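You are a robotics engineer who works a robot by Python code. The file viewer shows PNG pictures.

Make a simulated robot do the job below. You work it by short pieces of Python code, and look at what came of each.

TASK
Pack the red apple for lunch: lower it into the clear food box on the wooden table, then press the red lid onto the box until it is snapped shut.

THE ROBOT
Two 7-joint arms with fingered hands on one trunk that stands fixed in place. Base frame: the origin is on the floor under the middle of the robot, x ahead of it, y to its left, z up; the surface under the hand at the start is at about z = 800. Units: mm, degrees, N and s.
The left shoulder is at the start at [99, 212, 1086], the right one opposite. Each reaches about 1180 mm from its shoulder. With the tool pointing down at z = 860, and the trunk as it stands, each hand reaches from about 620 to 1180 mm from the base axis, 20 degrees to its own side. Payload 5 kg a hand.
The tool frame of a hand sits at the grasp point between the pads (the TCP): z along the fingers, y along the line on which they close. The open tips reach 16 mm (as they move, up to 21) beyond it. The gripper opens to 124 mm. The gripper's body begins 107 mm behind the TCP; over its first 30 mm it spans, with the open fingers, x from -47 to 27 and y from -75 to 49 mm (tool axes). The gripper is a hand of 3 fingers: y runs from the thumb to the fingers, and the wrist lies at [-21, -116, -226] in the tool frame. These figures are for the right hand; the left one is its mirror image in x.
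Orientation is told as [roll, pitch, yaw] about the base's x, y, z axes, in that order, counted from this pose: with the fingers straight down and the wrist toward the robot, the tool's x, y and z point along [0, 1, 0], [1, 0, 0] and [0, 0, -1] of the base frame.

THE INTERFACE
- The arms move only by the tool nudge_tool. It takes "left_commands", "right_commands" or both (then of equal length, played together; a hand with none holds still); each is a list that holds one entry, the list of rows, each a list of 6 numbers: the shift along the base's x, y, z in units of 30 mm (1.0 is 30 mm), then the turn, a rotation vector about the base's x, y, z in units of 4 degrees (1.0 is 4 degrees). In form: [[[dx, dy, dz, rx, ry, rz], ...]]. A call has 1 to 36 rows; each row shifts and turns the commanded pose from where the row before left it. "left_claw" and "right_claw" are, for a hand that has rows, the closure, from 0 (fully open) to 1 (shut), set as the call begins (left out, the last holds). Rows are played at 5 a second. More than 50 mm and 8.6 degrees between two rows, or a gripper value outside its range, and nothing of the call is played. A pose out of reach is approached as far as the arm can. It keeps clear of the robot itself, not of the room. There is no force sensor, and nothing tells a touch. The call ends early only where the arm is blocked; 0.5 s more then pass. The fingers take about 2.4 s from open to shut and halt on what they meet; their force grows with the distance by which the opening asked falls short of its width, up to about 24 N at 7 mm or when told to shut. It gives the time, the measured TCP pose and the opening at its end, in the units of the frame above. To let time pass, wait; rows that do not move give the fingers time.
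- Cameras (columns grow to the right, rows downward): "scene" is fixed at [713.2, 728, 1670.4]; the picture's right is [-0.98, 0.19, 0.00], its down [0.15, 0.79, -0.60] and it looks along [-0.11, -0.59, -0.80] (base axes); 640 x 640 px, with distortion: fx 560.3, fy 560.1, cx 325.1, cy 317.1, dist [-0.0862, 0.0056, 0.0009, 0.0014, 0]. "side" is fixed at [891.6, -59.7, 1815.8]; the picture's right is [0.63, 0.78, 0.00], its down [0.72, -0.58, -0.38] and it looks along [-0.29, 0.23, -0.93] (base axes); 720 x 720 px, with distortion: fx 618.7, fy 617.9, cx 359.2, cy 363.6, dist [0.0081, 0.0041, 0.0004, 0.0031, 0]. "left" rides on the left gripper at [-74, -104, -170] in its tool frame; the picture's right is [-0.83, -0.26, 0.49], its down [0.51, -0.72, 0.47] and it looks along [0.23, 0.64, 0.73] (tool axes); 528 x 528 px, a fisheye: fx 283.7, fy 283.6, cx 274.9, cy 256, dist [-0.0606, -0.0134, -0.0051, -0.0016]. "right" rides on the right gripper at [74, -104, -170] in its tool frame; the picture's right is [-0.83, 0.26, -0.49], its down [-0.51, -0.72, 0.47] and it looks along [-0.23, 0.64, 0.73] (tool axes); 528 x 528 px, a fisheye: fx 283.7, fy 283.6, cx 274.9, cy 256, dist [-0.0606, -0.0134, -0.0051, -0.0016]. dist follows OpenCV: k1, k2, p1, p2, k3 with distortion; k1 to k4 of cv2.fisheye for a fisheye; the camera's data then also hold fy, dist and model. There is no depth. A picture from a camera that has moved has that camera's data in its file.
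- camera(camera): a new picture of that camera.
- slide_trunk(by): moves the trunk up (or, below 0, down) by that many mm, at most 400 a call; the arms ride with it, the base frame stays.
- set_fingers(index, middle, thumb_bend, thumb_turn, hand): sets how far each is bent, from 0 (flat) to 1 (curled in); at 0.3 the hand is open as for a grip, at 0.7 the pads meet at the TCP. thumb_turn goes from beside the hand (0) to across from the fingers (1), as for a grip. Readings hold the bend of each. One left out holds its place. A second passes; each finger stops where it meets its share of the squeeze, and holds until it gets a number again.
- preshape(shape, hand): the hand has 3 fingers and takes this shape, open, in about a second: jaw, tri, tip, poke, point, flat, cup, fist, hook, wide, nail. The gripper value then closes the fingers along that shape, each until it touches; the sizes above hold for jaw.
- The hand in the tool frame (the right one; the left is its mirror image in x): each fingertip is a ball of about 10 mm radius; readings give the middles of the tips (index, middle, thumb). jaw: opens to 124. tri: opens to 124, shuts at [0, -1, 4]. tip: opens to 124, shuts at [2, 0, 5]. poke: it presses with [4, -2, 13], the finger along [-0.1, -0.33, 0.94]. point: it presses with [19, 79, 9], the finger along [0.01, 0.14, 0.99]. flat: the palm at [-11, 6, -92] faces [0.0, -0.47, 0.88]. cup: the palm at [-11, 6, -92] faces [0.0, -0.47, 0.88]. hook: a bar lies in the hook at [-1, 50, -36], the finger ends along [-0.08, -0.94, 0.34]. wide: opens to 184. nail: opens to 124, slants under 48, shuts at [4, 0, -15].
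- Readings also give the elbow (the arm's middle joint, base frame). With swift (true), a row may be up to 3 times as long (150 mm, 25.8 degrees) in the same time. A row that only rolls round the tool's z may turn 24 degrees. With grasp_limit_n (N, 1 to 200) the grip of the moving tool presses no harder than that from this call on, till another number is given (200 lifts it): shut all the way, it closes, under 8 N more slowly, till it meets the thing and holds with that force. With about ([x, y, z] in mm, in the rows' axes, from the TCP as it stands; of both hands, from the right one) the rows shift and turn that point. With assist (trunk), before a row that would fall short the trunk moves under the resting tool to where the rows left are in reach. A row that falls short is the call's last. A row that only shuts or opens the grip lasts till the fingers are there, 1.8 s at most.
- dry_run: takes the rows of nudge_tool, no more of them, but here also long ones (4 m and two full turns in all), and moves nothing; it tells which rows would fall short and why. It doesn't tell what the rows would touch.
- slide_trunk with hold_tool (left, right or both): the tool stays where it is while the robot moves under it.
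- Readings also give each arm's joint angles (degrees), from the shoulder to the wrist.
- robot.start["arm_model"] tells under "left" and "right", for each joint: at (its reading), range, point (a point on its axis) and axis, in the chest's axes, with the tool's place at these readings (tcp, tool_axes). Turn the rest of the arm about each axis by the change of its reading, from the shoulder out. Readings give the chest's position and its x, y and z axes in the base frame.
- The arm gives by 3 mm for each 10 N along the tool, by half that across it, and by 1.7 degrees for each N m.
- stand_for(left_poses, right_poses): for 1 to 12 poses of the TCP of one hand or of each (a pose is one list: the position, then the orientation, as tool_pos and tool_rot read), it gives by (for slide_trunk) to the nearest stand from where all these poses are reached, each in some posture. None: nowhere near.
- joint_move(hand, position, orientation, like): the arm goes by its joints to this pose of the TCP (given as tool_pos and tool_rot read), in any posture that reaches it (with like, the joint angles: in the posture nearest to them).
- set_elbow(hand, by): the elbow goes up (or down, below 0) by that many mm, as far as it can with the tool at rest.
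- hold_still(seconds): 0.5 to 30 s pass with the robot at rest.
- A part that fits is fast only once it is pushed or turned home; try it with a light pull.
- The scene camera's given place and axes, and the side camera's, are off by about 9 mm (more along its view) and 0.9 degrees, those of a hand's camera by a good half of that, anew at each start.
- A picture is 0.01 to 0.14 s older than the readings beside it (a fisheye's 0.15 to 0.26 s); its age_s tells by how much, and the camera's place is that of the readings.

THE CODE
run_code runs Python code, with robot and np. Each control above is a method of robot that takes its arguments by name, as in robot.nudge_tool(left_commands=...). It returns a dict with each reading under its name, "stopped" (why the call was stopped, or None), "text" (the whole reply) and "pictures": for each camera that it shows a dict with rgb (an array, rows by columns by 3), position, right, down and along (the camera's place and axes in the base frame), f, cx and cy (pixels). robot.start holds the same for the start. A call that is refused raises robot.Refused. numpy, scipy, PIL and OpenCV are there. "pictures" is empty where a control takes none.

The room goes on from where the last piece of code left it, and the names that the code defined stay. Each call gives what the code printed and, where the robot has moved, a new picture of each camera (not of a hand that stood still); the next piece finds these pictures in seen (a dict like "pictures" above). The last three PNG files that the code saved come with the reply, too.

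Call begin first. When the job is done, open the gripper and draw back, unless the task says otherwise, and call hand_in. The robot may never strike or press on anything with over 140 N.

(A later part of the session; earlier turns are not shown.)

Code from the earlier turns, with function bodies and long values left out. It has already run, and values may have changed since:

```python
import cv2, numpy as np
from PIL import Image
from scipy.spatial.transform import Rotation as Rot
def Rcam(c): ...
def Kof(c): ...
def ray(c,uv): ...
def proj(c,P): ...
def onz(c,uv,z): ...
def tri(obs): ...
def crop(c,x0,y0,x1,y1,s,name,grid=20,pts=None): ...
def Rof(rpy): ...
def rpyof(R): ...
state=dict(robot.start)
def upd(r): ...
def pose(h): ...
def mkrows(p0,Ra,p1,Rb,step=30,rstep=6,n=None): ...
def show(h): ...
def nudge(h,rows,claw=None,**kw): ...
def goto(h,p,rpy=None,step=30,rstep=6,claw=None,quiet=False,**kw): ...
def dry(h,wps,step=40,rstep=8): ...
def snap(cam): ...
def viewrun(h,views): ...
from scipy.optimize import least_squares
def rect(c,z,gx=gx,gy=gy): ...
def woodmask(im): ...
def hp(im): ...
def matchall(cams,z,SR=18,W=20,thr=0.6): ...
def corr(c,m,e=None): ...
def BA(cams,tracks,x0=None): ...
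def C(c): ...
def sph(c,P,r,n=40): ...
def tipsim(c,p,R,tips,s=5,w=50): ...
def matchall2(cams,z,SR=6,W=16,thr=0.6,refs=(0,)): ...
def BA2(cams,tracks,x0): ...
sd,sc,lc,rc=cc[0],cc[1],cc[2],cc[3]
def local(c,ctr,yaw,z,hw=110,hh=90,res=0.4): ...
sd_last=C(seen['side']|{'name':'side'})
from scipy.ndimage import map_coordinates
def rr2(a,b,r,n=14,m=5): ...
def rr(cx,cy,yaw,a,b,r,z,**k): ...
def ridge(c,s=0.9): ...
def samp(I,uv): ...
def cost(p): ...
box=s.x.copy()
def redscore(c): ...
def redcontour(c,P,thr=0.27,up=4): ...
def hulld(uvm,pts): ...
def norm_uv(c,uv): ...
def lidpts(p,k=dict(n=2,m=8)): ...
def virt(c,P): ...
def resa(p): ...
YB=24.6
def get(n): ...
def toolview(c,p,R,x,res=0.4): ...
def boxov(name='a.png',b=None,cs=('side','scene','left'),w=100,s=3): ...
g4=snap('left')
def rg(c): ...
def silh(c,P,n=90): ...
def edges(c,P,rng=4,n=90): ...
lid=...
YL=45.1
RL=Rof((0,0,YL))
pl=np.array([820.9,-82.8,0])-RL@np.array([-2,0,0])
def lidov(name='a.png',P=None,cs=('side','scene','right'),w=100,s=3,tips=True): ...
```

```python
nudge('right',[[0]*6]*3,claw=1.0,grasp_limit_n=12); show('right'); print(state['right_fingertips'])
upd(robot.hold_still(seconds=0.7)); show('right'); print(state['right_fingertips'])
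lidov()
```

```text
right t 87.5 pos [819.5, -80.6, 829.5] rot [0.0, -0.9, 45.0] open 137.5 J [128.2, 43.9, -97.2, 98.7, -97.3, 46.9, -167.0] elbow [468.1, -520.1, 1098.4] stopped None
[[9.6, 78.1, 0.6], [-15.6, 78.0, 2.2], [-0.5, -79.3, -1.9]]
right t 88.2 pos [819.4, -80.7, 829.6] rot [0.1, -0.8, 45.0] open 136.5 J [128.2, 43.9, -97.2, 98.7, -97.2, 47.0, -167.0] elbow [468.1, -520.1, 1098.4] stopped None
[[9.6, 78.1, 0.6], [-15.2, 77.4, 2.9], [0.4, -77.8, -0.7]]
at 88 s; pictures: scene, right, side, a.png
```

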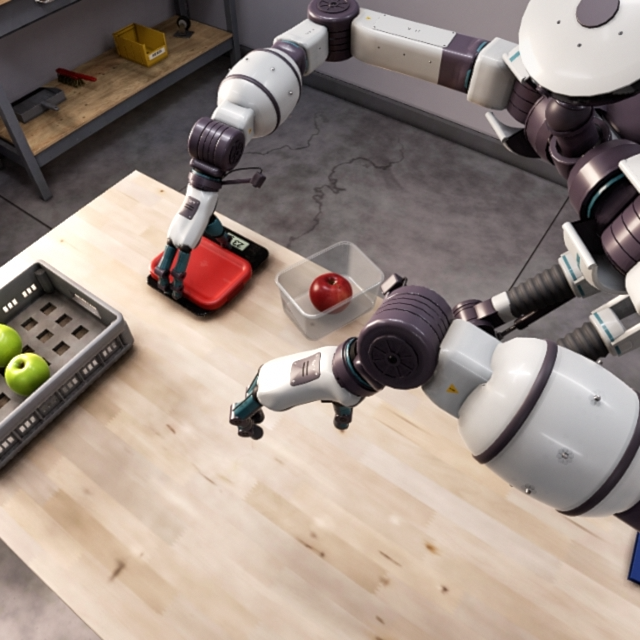

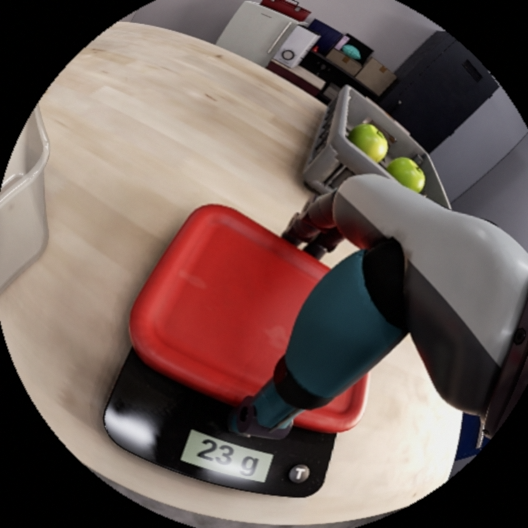

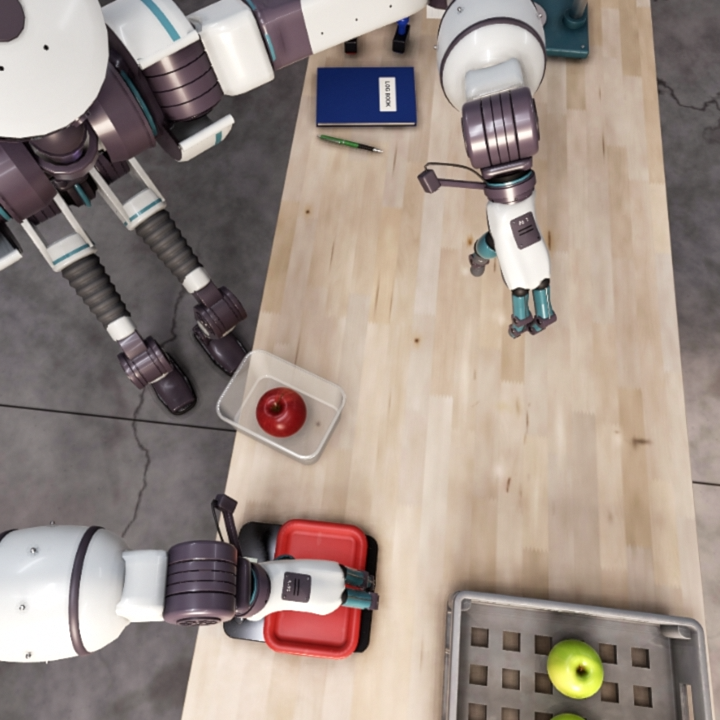

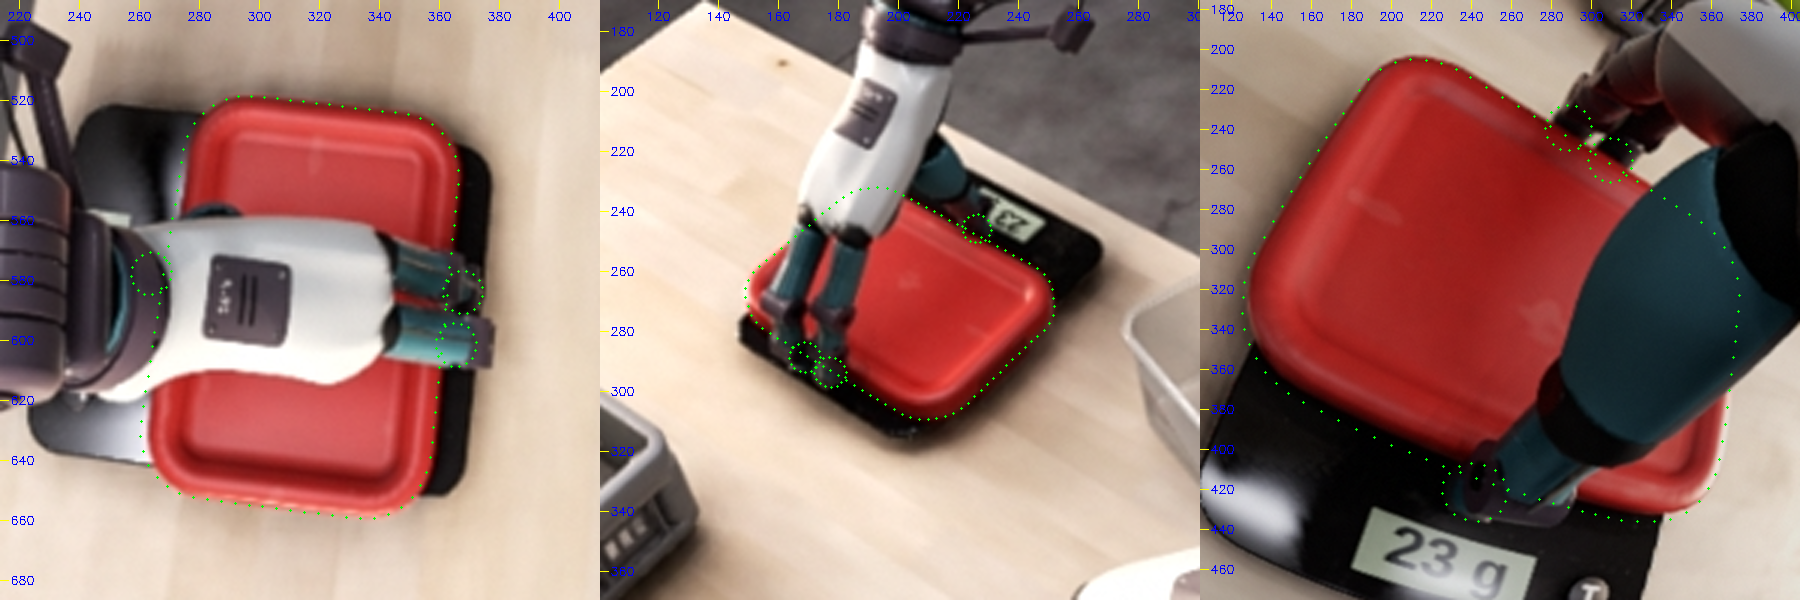

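```python
h0=snap('right')
nudge('right',[[0,0,3/30,0,0,0]]*4+[[0,0,6/30,0,0,0]]*4); upd(robot.hold_still(seconds=0.7)); show('right'); print(state['right_fingertips'])
h1=snap('right')
Image.fromarray(np.hstack([crop(h0,110,180,400,470,3,None),crop(h1,110,180,400,470,3,None)])).save('a.png')
```

```text
right t 90.9 pos [819.4, -83.3, 862.1] rot [-0.1, 0.1, 44.9] open 135.4 J [131.3, 43.8, -96.9, 98.7, -94.4, 49.9, -167.5] elbow [468.2, -515.7, 1115.2] stopped None
[[8.8, 77.9, -0.2], [-15.7, 77.4, 2.7], [-0.1, -79.5, -1.6]]
at 91 s; pictures: scene, right, side, a.png
```

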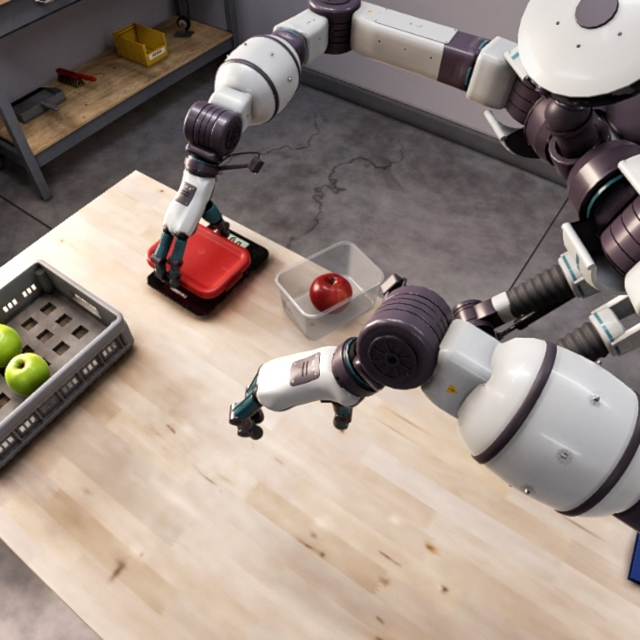

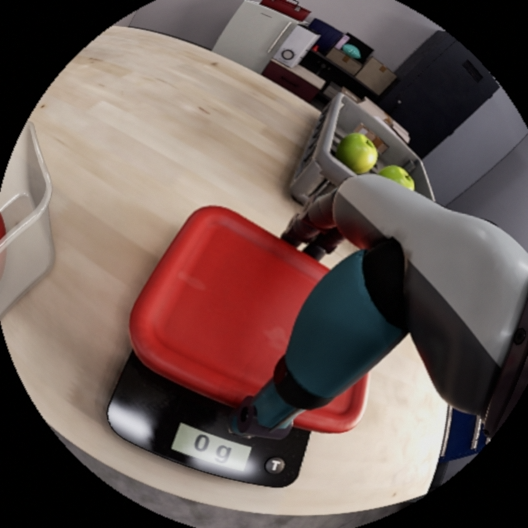

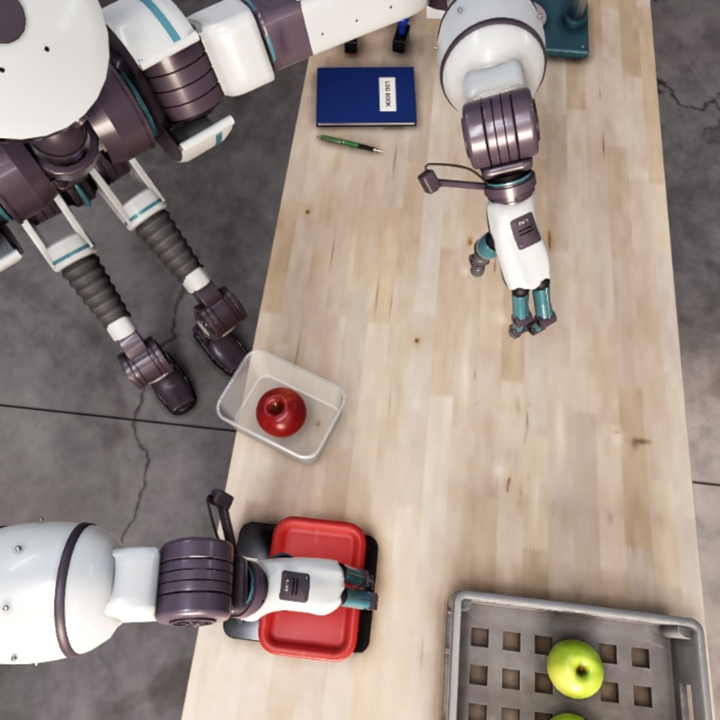

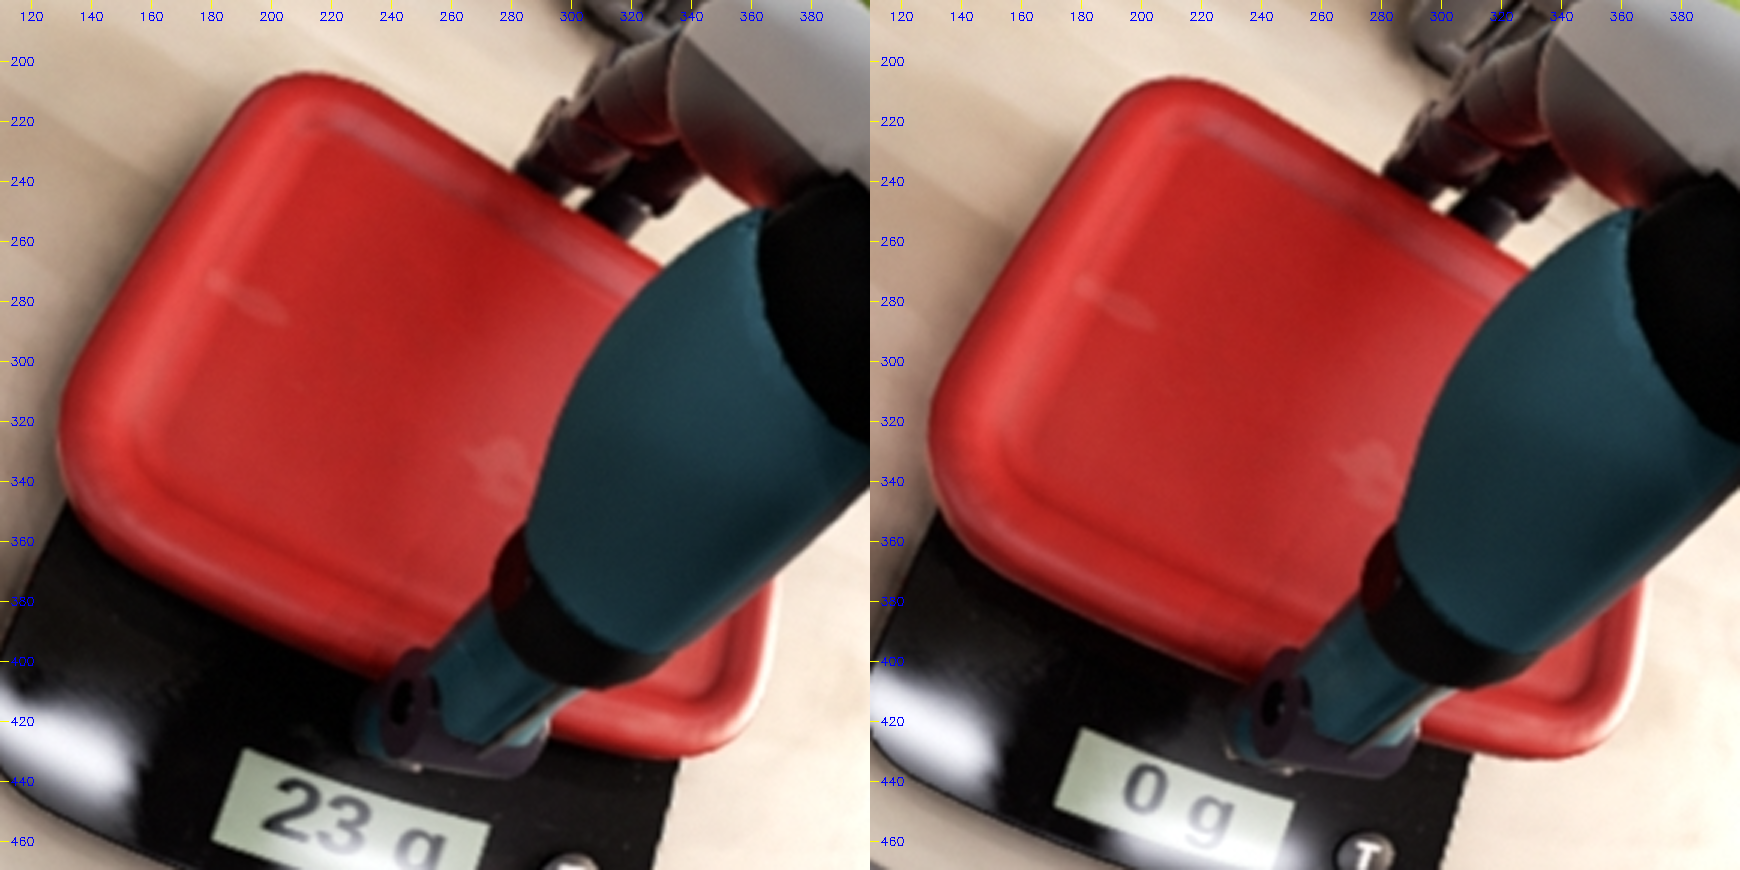

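```python
lobs=[]
def lidshots(cs=('side','scene','right','left')):
    p,R=pose('right'); out=[]
    for n in cs:
        c=C(snap(n)); c['rp'],c['rR']=p,R; lobs.append(c); out.append(c)
    return out
lidshots(('side','scene','right'))
goto('right',[819,-83,940],(0,0,YL),step=15)
dry('left',[((740,330,1000),(0,-25,-35)),((740,230,915),(0,-50,-55))])
dry('right',[((700,30,945),(0,0,-20)),((575,39,945),(0,0,YB-90)),((575,39,885),(0,0,YB-90))])
print(onz(sd_last,[(320,137),(382,151),(416,125),(317,125)],805))
```

```text
right t 92.6 pos [819.1, -82.3, 940.2] rot [-0.1, 0.0, 44.9] open 135.7 J [136.2, 43.7, -94.2, 98.1, -89.3, 55.3, -168.8] elbow [463.5, -516.1, 1147.5] stopped None
9 every row is in reach
left fingertips at the last pose, as now bent (base frame): [[756.0, 194.0, 957.0], [776.0, 207.0, 958.0], [721.0, 259.0, 872.0]]
17 every row is in reach
right fingertips at the last pose, as now bent (base frame): [[616.0, -28.0, 886.0], [593.0, -37.0, 883.0], [543.0, 110.0, 887.0]]
[[127.6 450.5 805. ]
 [235.3 527.8 805. ]
 [226.8 626.  805. ]
 [ 98.5 464.7 805. ]]
at 93 s; pictures: scene, right, side
```

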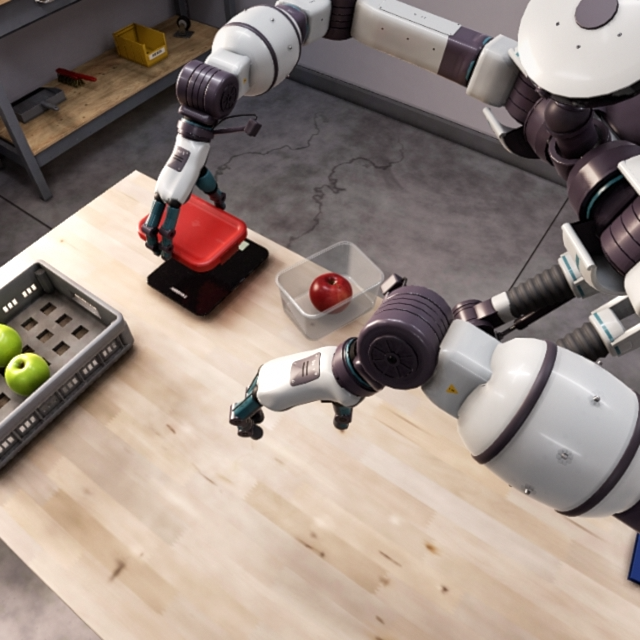

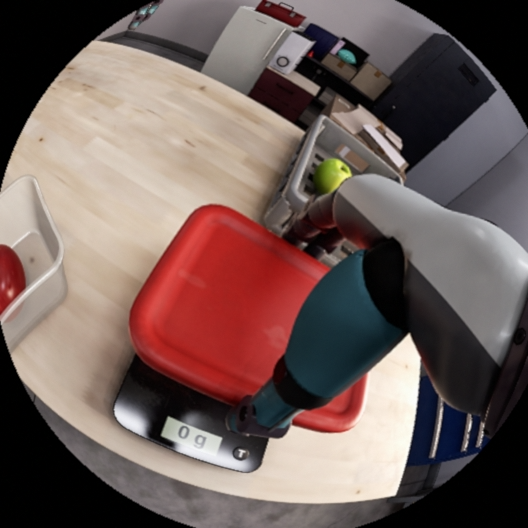

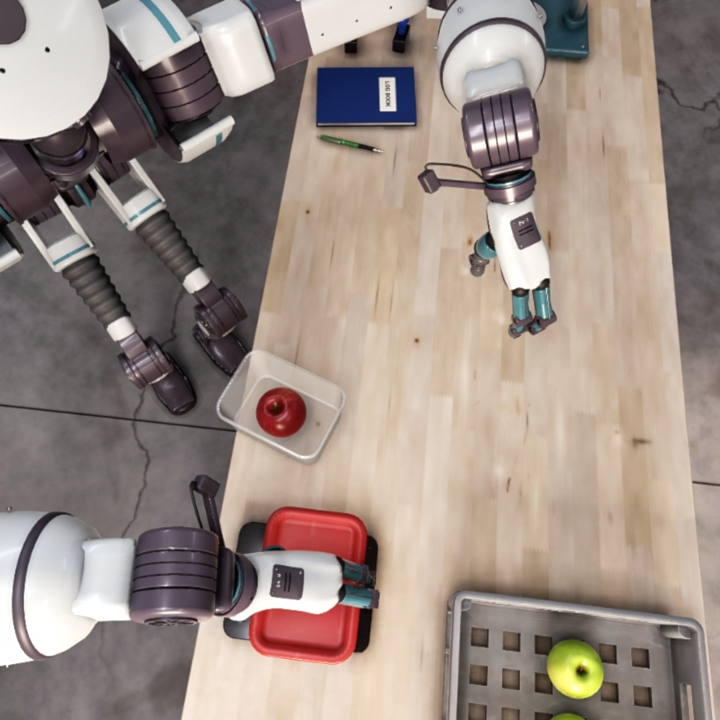

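```python
goto('left',(740,340,1000),(0,-25,-35),step=30,claw=0.8)
goto('left',(745,245,925),(0,-50,-55),step=20)
upd(robot.hold_still(seconds=0.5))
lidshots();
```

```text
left t 94.3 pos [740.7, 341.3, 1002.1] rot [0.0, -25.1, -35.3] open 26.6 J [139.6, 81.9, -95.7, 114.2, 99.3, -34.2, -5.1] elbow [200.7, 680.8, 1106.3] stopped None
left t 96.6 pos [744.8, 243.6, 923.7] rot [0.2, -49.8, -55.0] open 25.2 J [84.4, 74.5, -54.5, 110.0, 163.4, -22.7, -85.8] elbow [230.6, 668.7, 997.0] stopped None
at 97 s; pictures: scene, left, side
```

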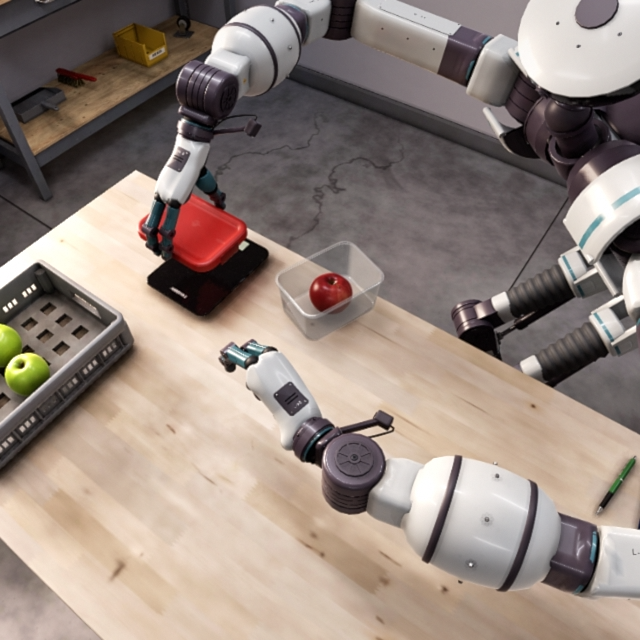

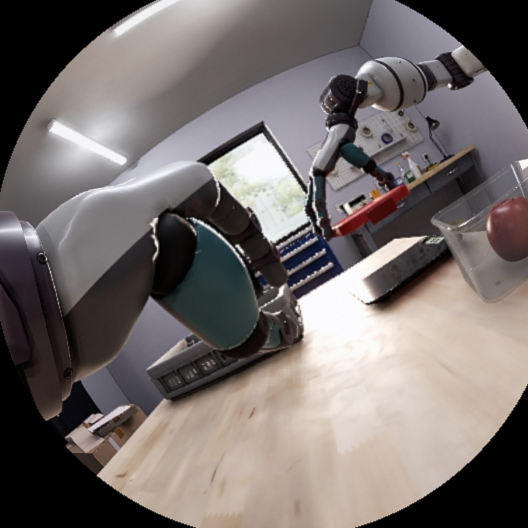

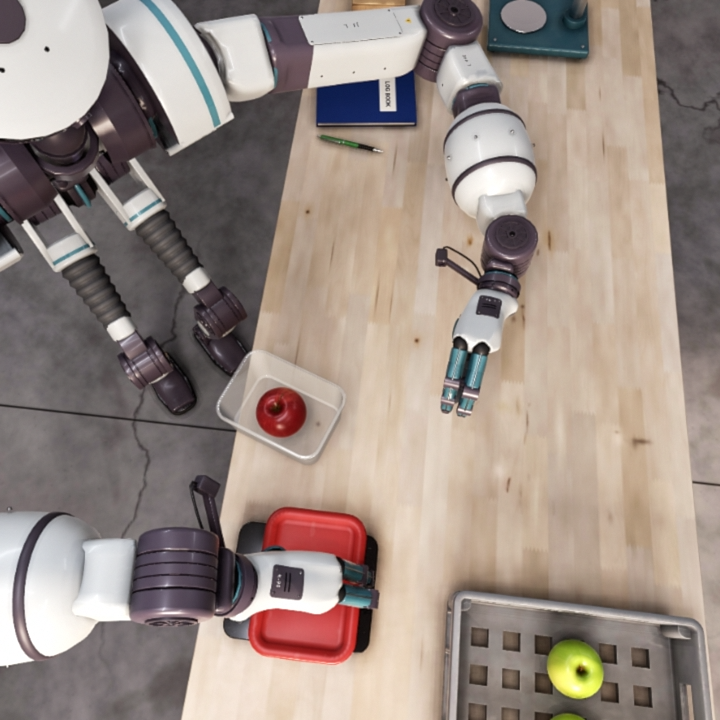

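```python
for p,r in [((680,240,925),(0,-50,-62)),((690,235,915),(0,-45,-66)),((690,235,900),(0,-38,-70))]:
    R=Rof(r); cam=np.array(p)+R@np.array([-74,-104,-170]); ax=R@np.array([.23,.64,.73]); d=np.array([575,39,880])-cam
    print(cam,np.degrees(np.arccos(ax@d/np.linalg.norm(d)/np.linalg.norm(ax))),'wrist',np.array(p)+R@np.array([21,-116,-226]))
    dry('left',[(p,r)])
```

```text
[522.1 379.3 954.6] 34.954141781753734 wrist [582.3 468.6 981.4]
2 every row is in reach
left fingertips at the last pose, as now bent (base frame): [[680.0, 221.0, 941.0], [701.0, 232.0, 941.0], [674.0, 252.0, 907.0]]
[543.6 381.9 961.7] 33.1657637670122 wrist [610.8 464.5 992.8]
2 every row is in reach
left fingertips at the last pose, as now bent (base frame): [[689.0, 215.0, 929.0], [711.0, 224.0, 929.0], [684.0, 248.0, 898.0]]
[556.6 385.1 969.9] 30.050608769595648 wrist [ 630.9  458.8 1006.7]
3 every row is in reach
left fingertips at the last pose, as now bent (base frame): [[688.0, 213.0, 911.0], [711.0, 222.0, 911.0], [684.0, 251.0, 885.0]]
at 97 s; pictures: scene, side
```

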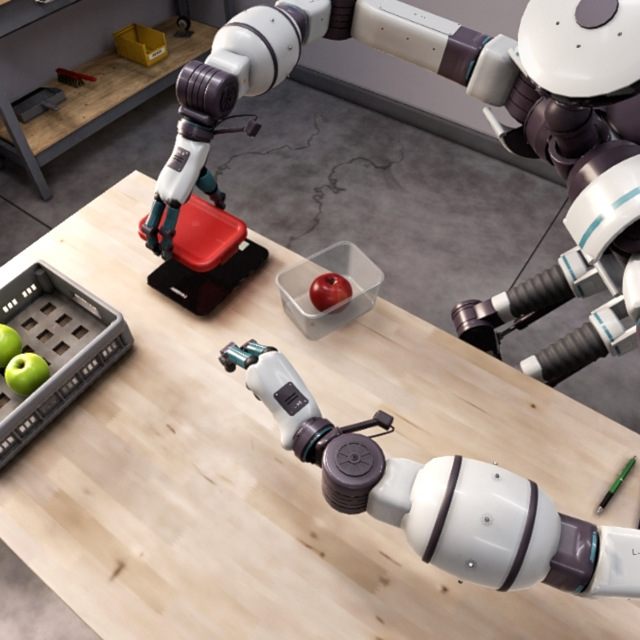

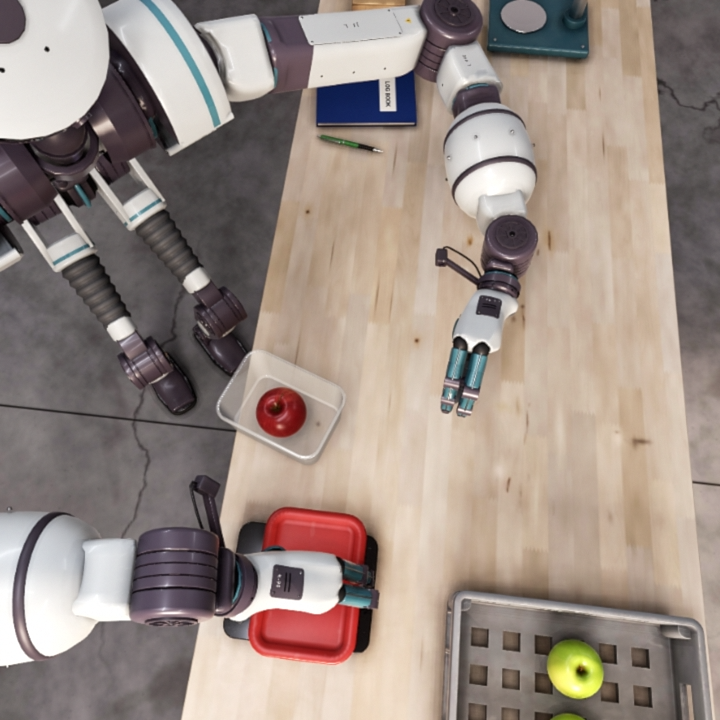

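```python
goto('left',(690,235,905),(0,-45,-66),step=15,rstep=4)
goto('right',(720,-10,945),(0,0,-15),step=15,rstep=5)
upd(robot.hold_still(seconds=0.5)); lidshots()
goto('right',(575,39,945),(0,0,YB-90),step=15,rstep=5)
upd(robot.hold_still(seconds=0.5)); lidshots(); print(state['right_fingertips'])
```

```text
left t 98.4 pos [690.4, 235.7, 907.1] rot [-0.2, -45.3, -65.6] open 25.2 J [74.0, 73.9, -42.2, 111.2, 151.4, -35.6, -76.2] elbow [213.5, 664.3, 978.0] stopped None
right t 101.4 pos [722.5, -9.6, 948.3] rot [0.1, -0.2, -14.9] open 135.1 J [145.4, 31.4, -99.7, 115.4, -112.1, 88.8, -80.8] elbow [505.3, -432.9, 1211.9] stopped None
right t 104.5 pos [574.8, 38.7, 943.4] rot [0.2, -0.3, -65.1] open 134.6 J [154.9, 13.2, -105.9, 117.4, -79.6, 105.8, -18.0] elbow [518.6, -286.8, 1302.1] stopped None
[[9.0, 77.0, -0.5], [-16.3, 77.0, 4.2], [0.7, -78.0, -0.9]]
at 105 s; pictures: scene, right, left, side
```

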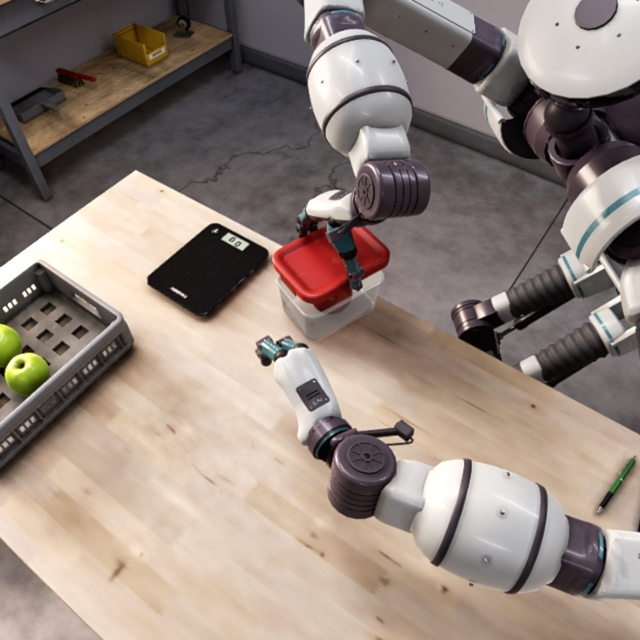

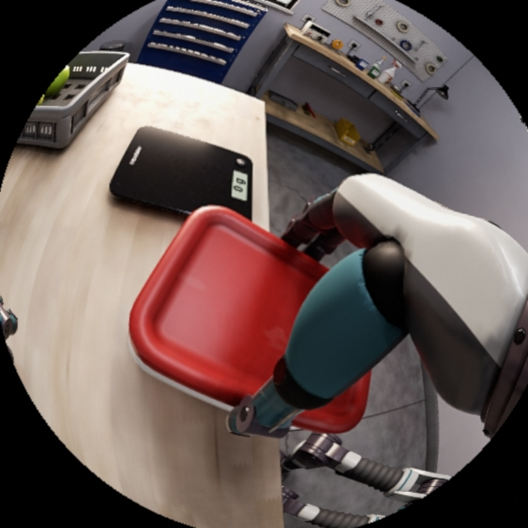

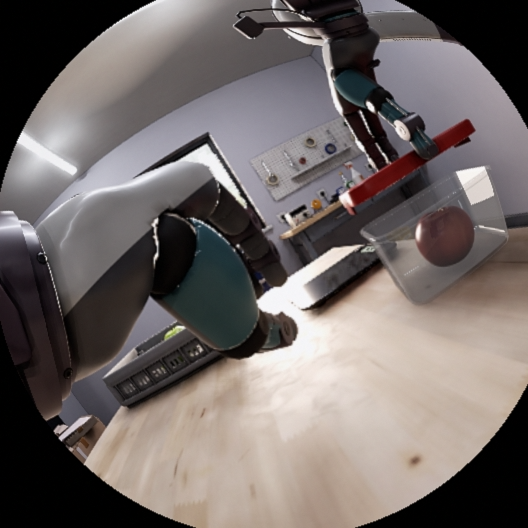

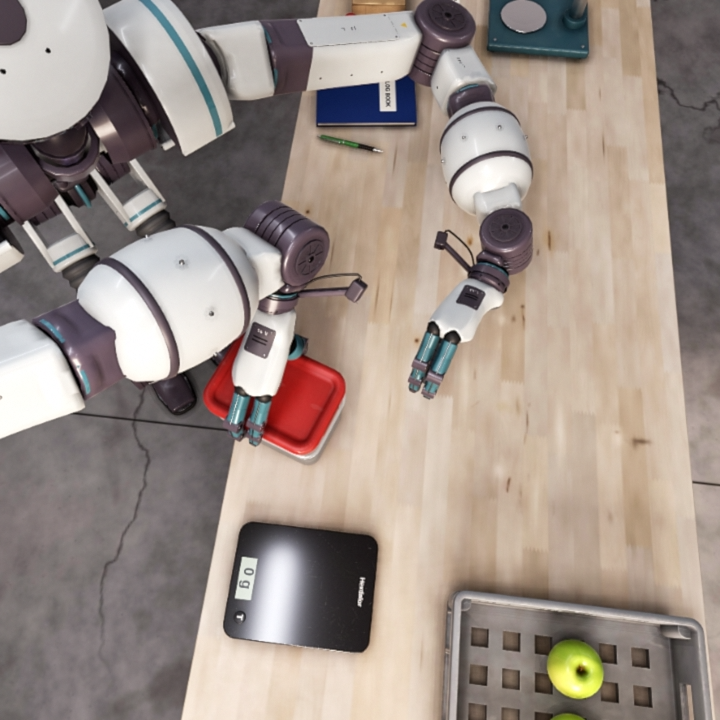

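```python
HL=17.5
def lidP(q,shape=(94.6,70.2,31)):
    P=lidpts([0,0,0,*shape,0,HL]); return P@Rot.from_euler('xyz',q[3:6],degrees=True).as_matrix().T+q[:3]
def edges2(c,P,rng=4,n=120):
    uv,N=silh(c,P,n); I=rg(c); out=[]; ts=np.arange(-rng-2,rng+3.01,0.1)
    for u,nn in zip(uv,N):
        pr=map_coordinates(I,[(u[1]+ts*nn[1]),(u[0]+ts*nn[0])],order=1,cval=0)
        bg=pr[-10:].mean()
        if bg>35 or pr[:40].max()<45: continue
        k=np.where(pr>bg+18)[0]
        if len(k)==0 or k.max()<26: continue
        k=k.max(); top=pr[k-22:k-12].mean(); th=(top+bg)/2; j=np.where(pr[:k+8]>th)[0]
        if len(j)==0 or top<40: continue
        out.append(u+ts[j.max()]*nn)
    return np.array(out).reshape(-1,2)
def fitlid(cs,q0,name='a.png',free=False,its=4):
    q=np.array(q0,float)
    if free: q=np.r_[q,94.6,70.2,31]
    PP=lambda q: lidP(q,q[6:9]) if free else lidP(q)
    for it in range(its):
        data=[]
        for c in cs:
            k=edges2(c,PP(q),rng=5 if it<2 else 3)
            if len(k): v=virt(c,q[:3]); data.append((c,v,v(ray(c,k)),k))
        def res(p):
            P=lidP(p,p[6:9]) if free else lidP(p); return np.concatenate([hulld(v(P-c['position']),k)*(0.5 if c['name']=='right' else 1) for c,v,k,_ in data])
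        s=least_squares(res,q,loss='cauchy',f_scale=0.4); q=s.x
    print('lid',q.round(2).tolist(),'med',np.median(abs(s.fun)).round(2),[len(d[3]) for d in data])
    if name:
        o=[]
        for c in cs:
            uv,_=silh(c,PP(q)); w={'side':80,'scene':80,'left':100,'right':160}[c['name']]; u,v=uv.mean(0).astype(int); H=c['rgb'].shape[0]; u=int(np.clip(u,w,H-w)); v=int(np.clip(v,w,H-w))
            im=crop(c,u-w,v-w,u+w,v+w,400/w,None,pts=uv)
            for a,b in proj(c,rr(*box)): cv2.circle(im,(int((a-u+w+.5)*400/w),int((b-v+w+.5)*400/w)),1,(0,80,255),-1)
            o.append(im)
        while len(o)%2: o.append(o[0]*0)
        Image.fromarray(np.vstack([np.hstack(o[i:i+2]) for i in range(0,len(o),2)])).save(name)
    return q
cs=lobs[-4:]
q=fitlid(cs,[577,39,932,0,0,24.8]); fitlid(cs,q,None,free=True); fitlid(cs[:2],q,None); fitlid([cs[0],cs[1],cs[3]],q,None)
def intool(q,c):
    Rl=Rot.from_euler('xyz',q[3:6],degrees=True).as_matrix(); return c['rR'].T@(q[:3]-c['rp']), Rot.from_matrix((Rof((0,0,-90)).T).T@c['rR'].T@Rl).as_euler('xyz',degrees=True)
print(intool(q,cs[0]))
q2=fitlid(lobs[-8:-4],[724,-8,937,0,0,75],None); print(intool(q2,lobs[-5]))
```

```text
lid [572.28, 37.81, 931.13, 1.39, 1.21, 24.96] med 0.3 [89, 83, 73, 94]
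lid [572.37, 38.15, 931.48, 1.08, 1.13, 25.16, 95.24, 69.7, 30.86] med 0.28 [90, 83, 62, 93]
lid [572.66, 37.99, 931.97, 0.02, 1.81, 25.49] med 0.3 [90, 83]
lid [572.69, 38.09, 932.06, 0.58, 1.2, 25.38] med 0.28 [90, 82, 92]
(array([-2.3, -0.4, 12.2]), array([ 1.5,  1.2, -0. ]))
lid [721.27, -11.88, 935.21, 1.07, 0.93, 75.25] med 0.3 [94, 74, 81, 83]
(array([-2.7, -0.8, 13. ]), array([1.3, 0.9, 0.2]))
at 105 s; pictures: a.png
```

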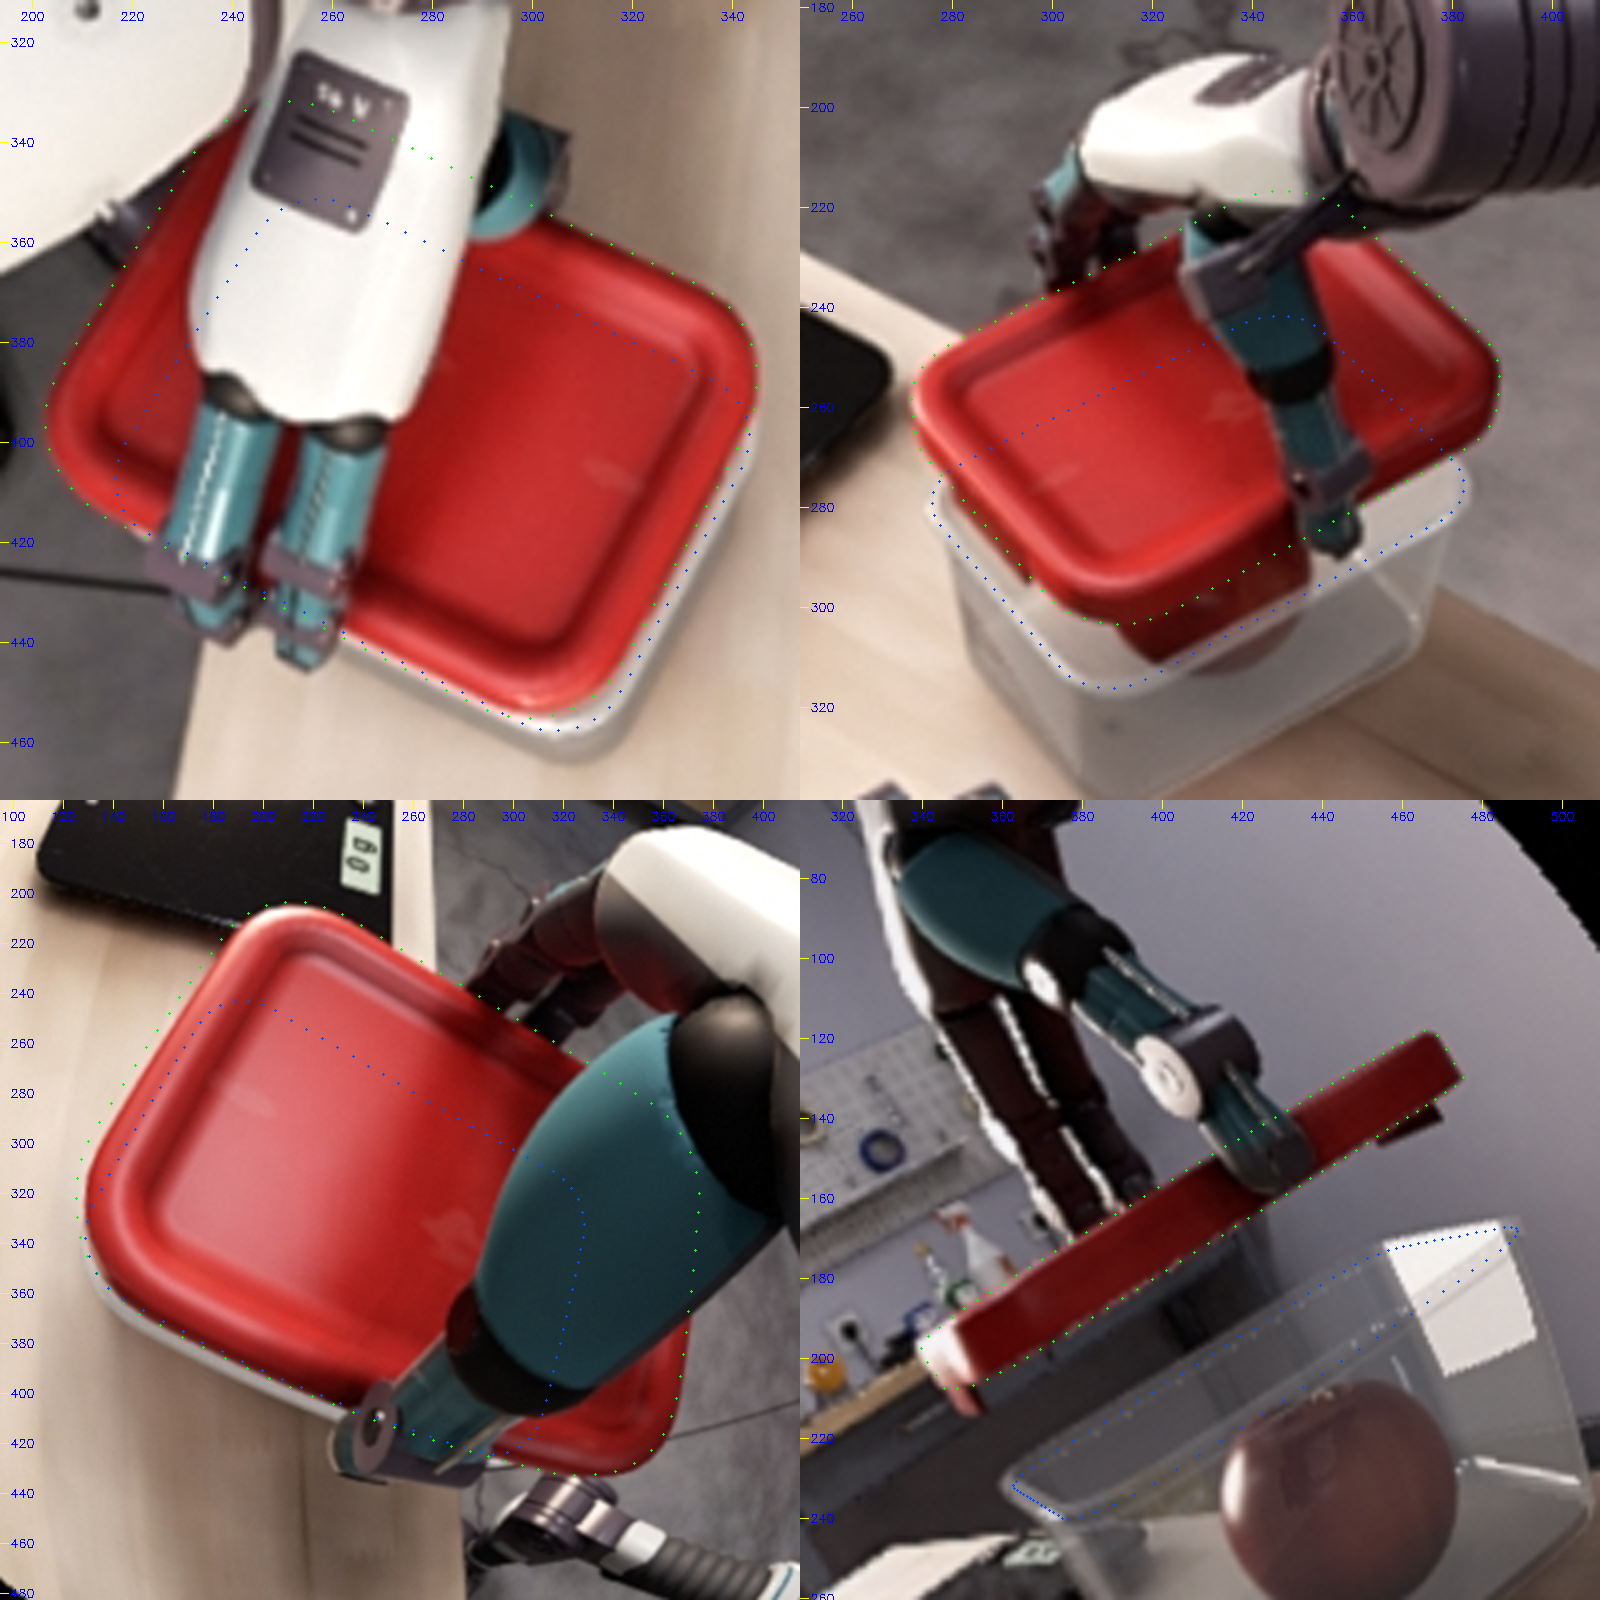

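```python
def lidmove(q,tgt,n=6,gain=1.0):
    Rl=Rot.from_euler('xyz',q[3:6],degrees=True); Rt=Rot.from_euler('xyz',tgt[3:6],degrees=True)
    D=Rot.from_rotvec((Rt*Rl.inv()).as_rotvec()*gain); p,R=pose('right')
    p1=np.array(tgt[:3])+D.apply(p-q[:3]); rows=mkrows(p,R,p1,D.as_matrix()@R,n=n)
    nudge('right',rows); upd(robot.hold_still(seconds=0.6)); show('right')
q=np.array([572.4,38.0,931.4,1.1,1.2,25.1])
tgt=np.array([574.8,39.4,902,0,0,24.6]); lidmove(q,tgt,n=6)
cs=lidshots(); q=fitlid(cs,tgt); fitlid(cs[:2],q,None); fitlid([cs[0],cs[1],cs[3]],q,None); print(intool(q,cs[0]))
```

```text
right t 107.1 pos [576.1, 39.1, 913.4] rot [1.2, -1.1, -65.6] open 134.6 J [152.9, 12.1, -107.7, 118.1, -82.2, 104.8, -15.1] elbow [528.9, -279.8, 1290.2] stopped None
lid [574.13, 38.26, 903.15, -0.17, 0.03, 24.52] med 0.29 [88, 96, 83, 102]
lid [574.36, 38.32, 902.93, 0.35, 0.2, 24.6] med 0.26 [88, 96]
lid [574.55, 38.25, 903.3, -0.33, -0.06, 24.7] med 0.2 [88, 95, 102]
(array([-2.4, -0.2, 10.2]), array([0.9, 1.2, 0.1]))
at 107 s; pictures: scene, right, side, a.png
```

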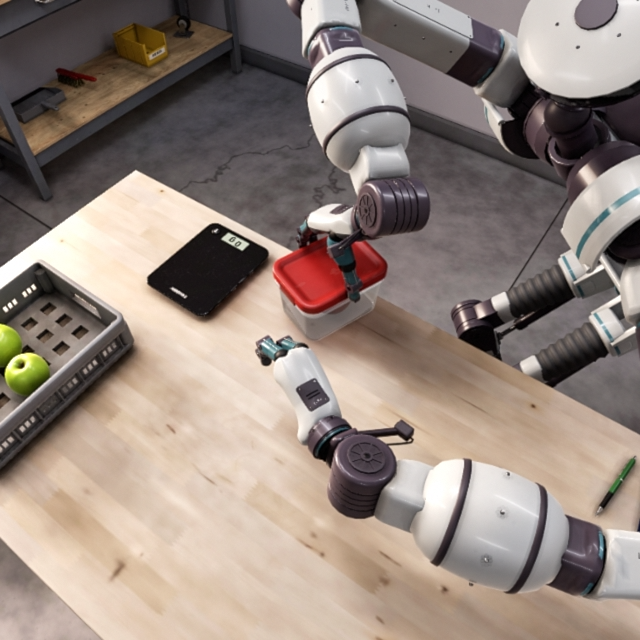

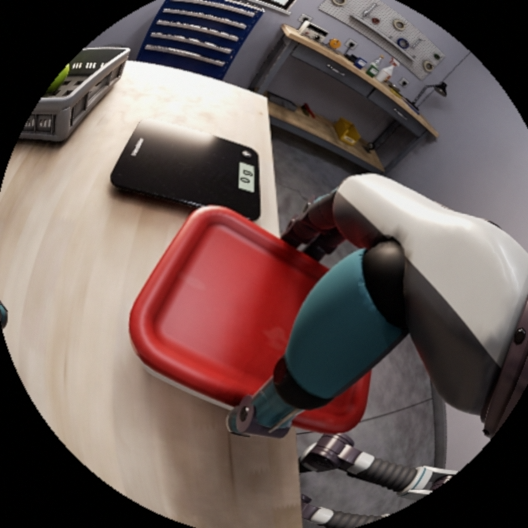

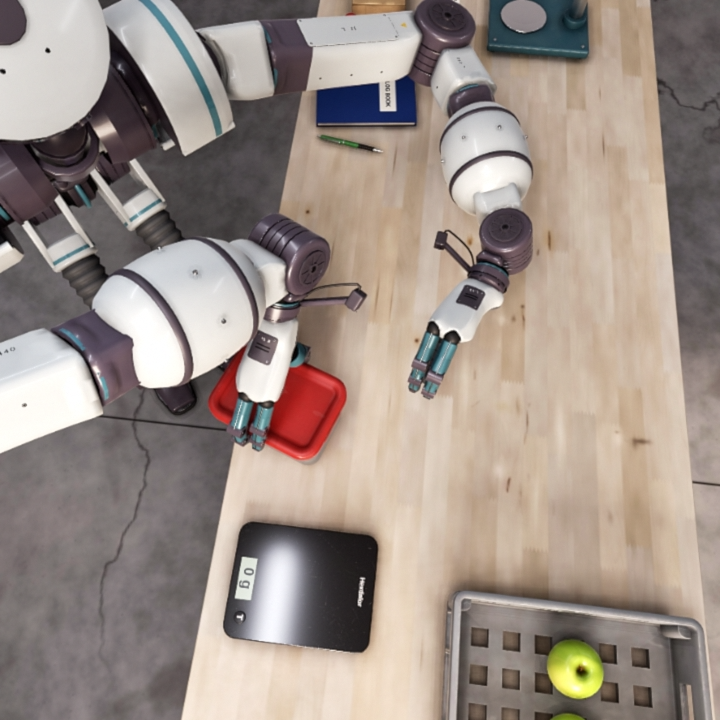

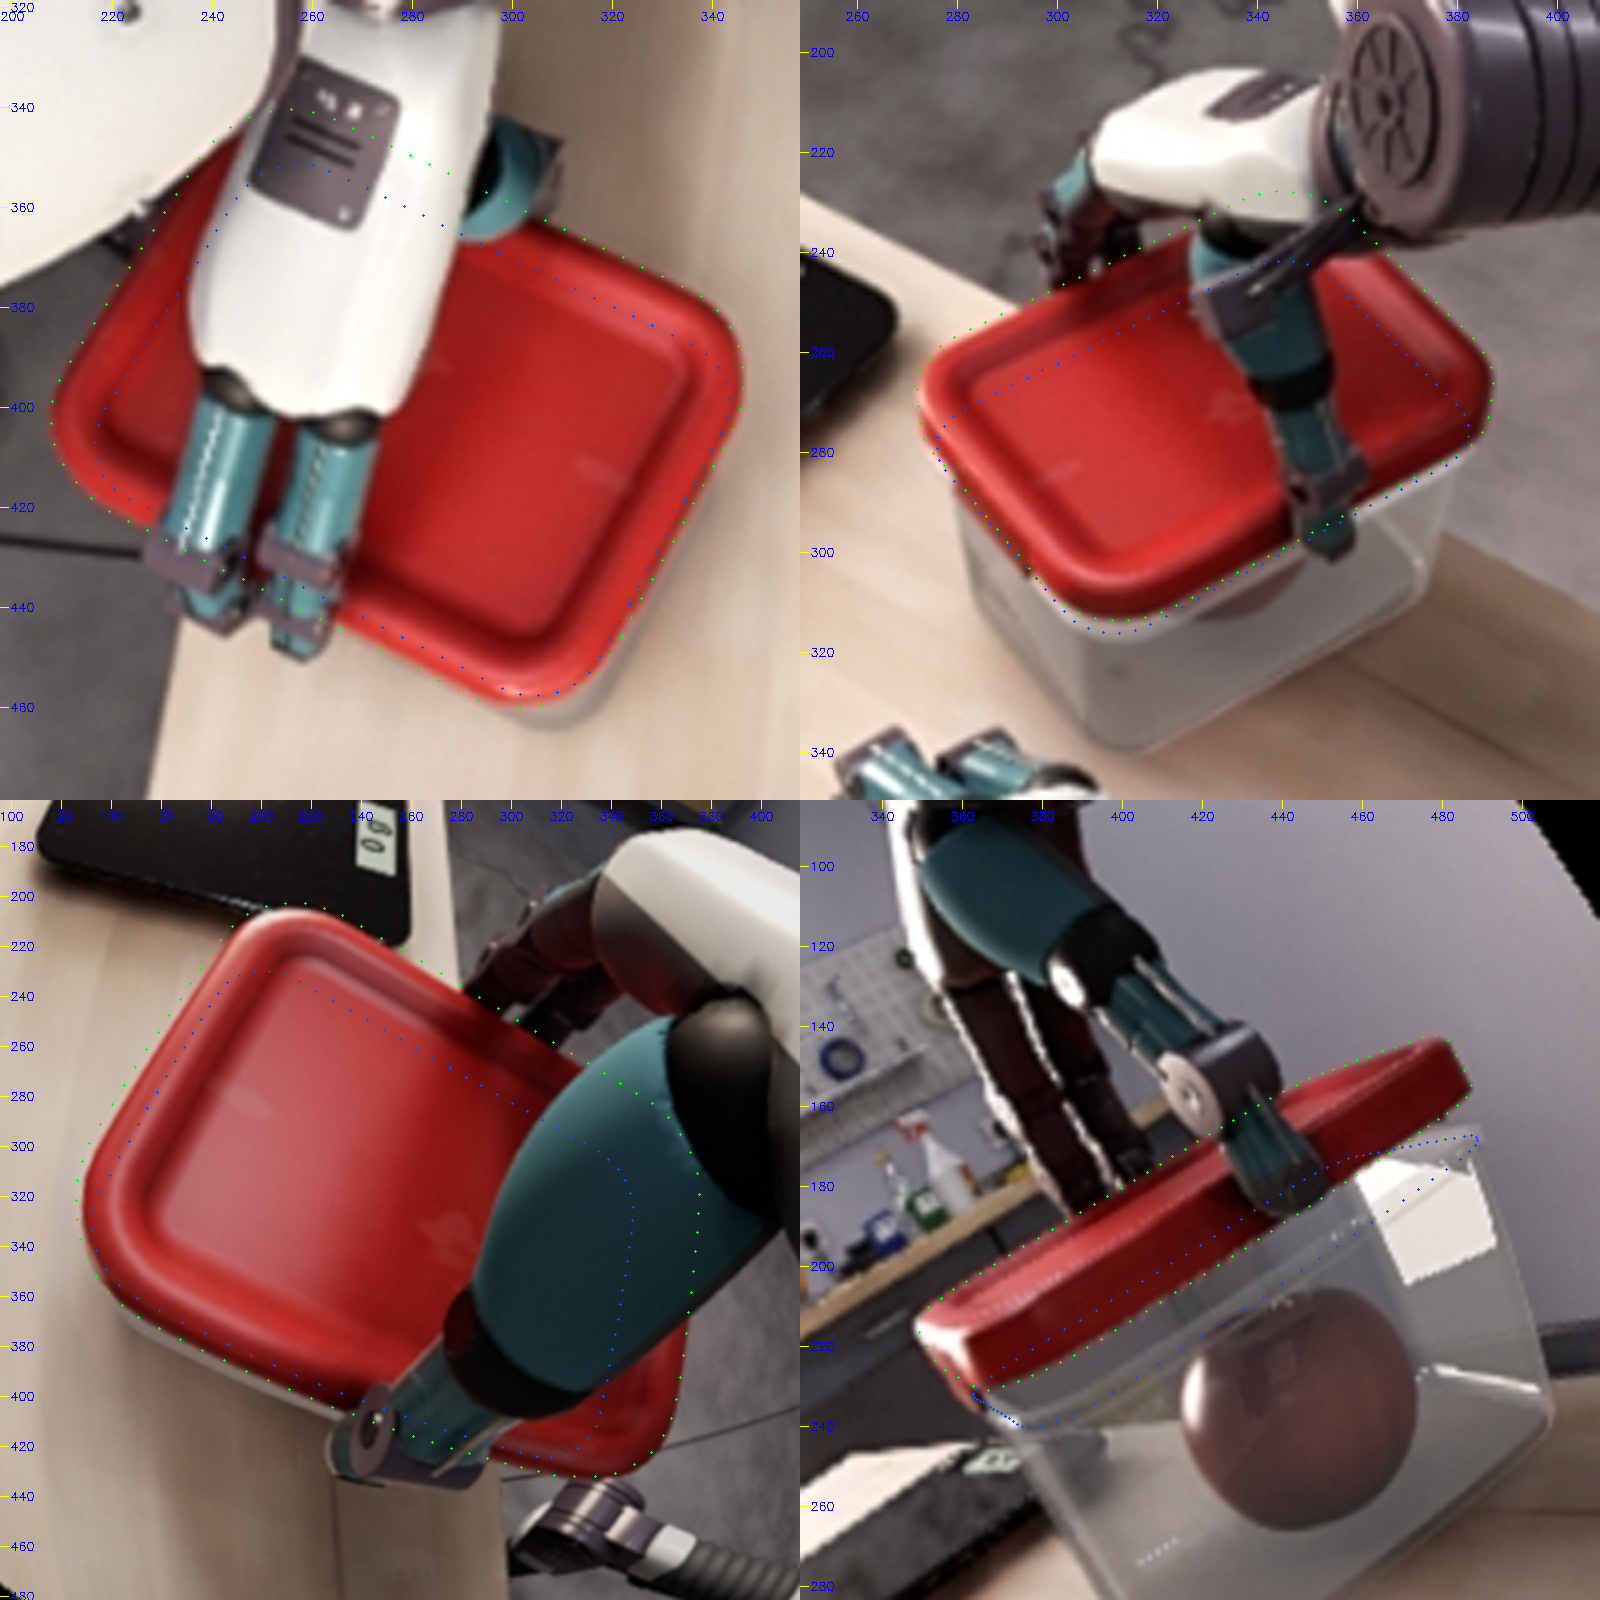

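```python
nudge('right',[[0.5/30/4,1.1/30/4,-12/30/4,0,0,0]]*4); upd(robot.hold_still(seconds=0.6)); show('right')
cs=lidshots(); q=fitlid(cs,[574.8,39.4,891,0,0,24.6]); fitlid([cs[0],cs[1],cs[3]],q,None); print(intool(q,cs[0]))
```

```text
right t 109.0 pos [576.4, 40.6, 901.3] rot [1.2, -1.1, -65.5] open 135.0 J [151.9, 11.7, -108.4, 118.0, -83.2, 104.4, -14.6] elbow [533.6, -274.1, 1281.4] stopped None
lid [575.52, 40.16, 890.99, -0.25, 0.3, 24.75] med 0.3 [89, 95, 79, 99]
lid [575.91, 40.11, 891.16, -0.42, 0.24, 24.88] med 0.21 [89, 95, 99]
(array([-1.2, -0.2, 10.3]), array([0.9, 1.5, 0.3]))
at 109 s; pictures: scene, right, side, a.png
```

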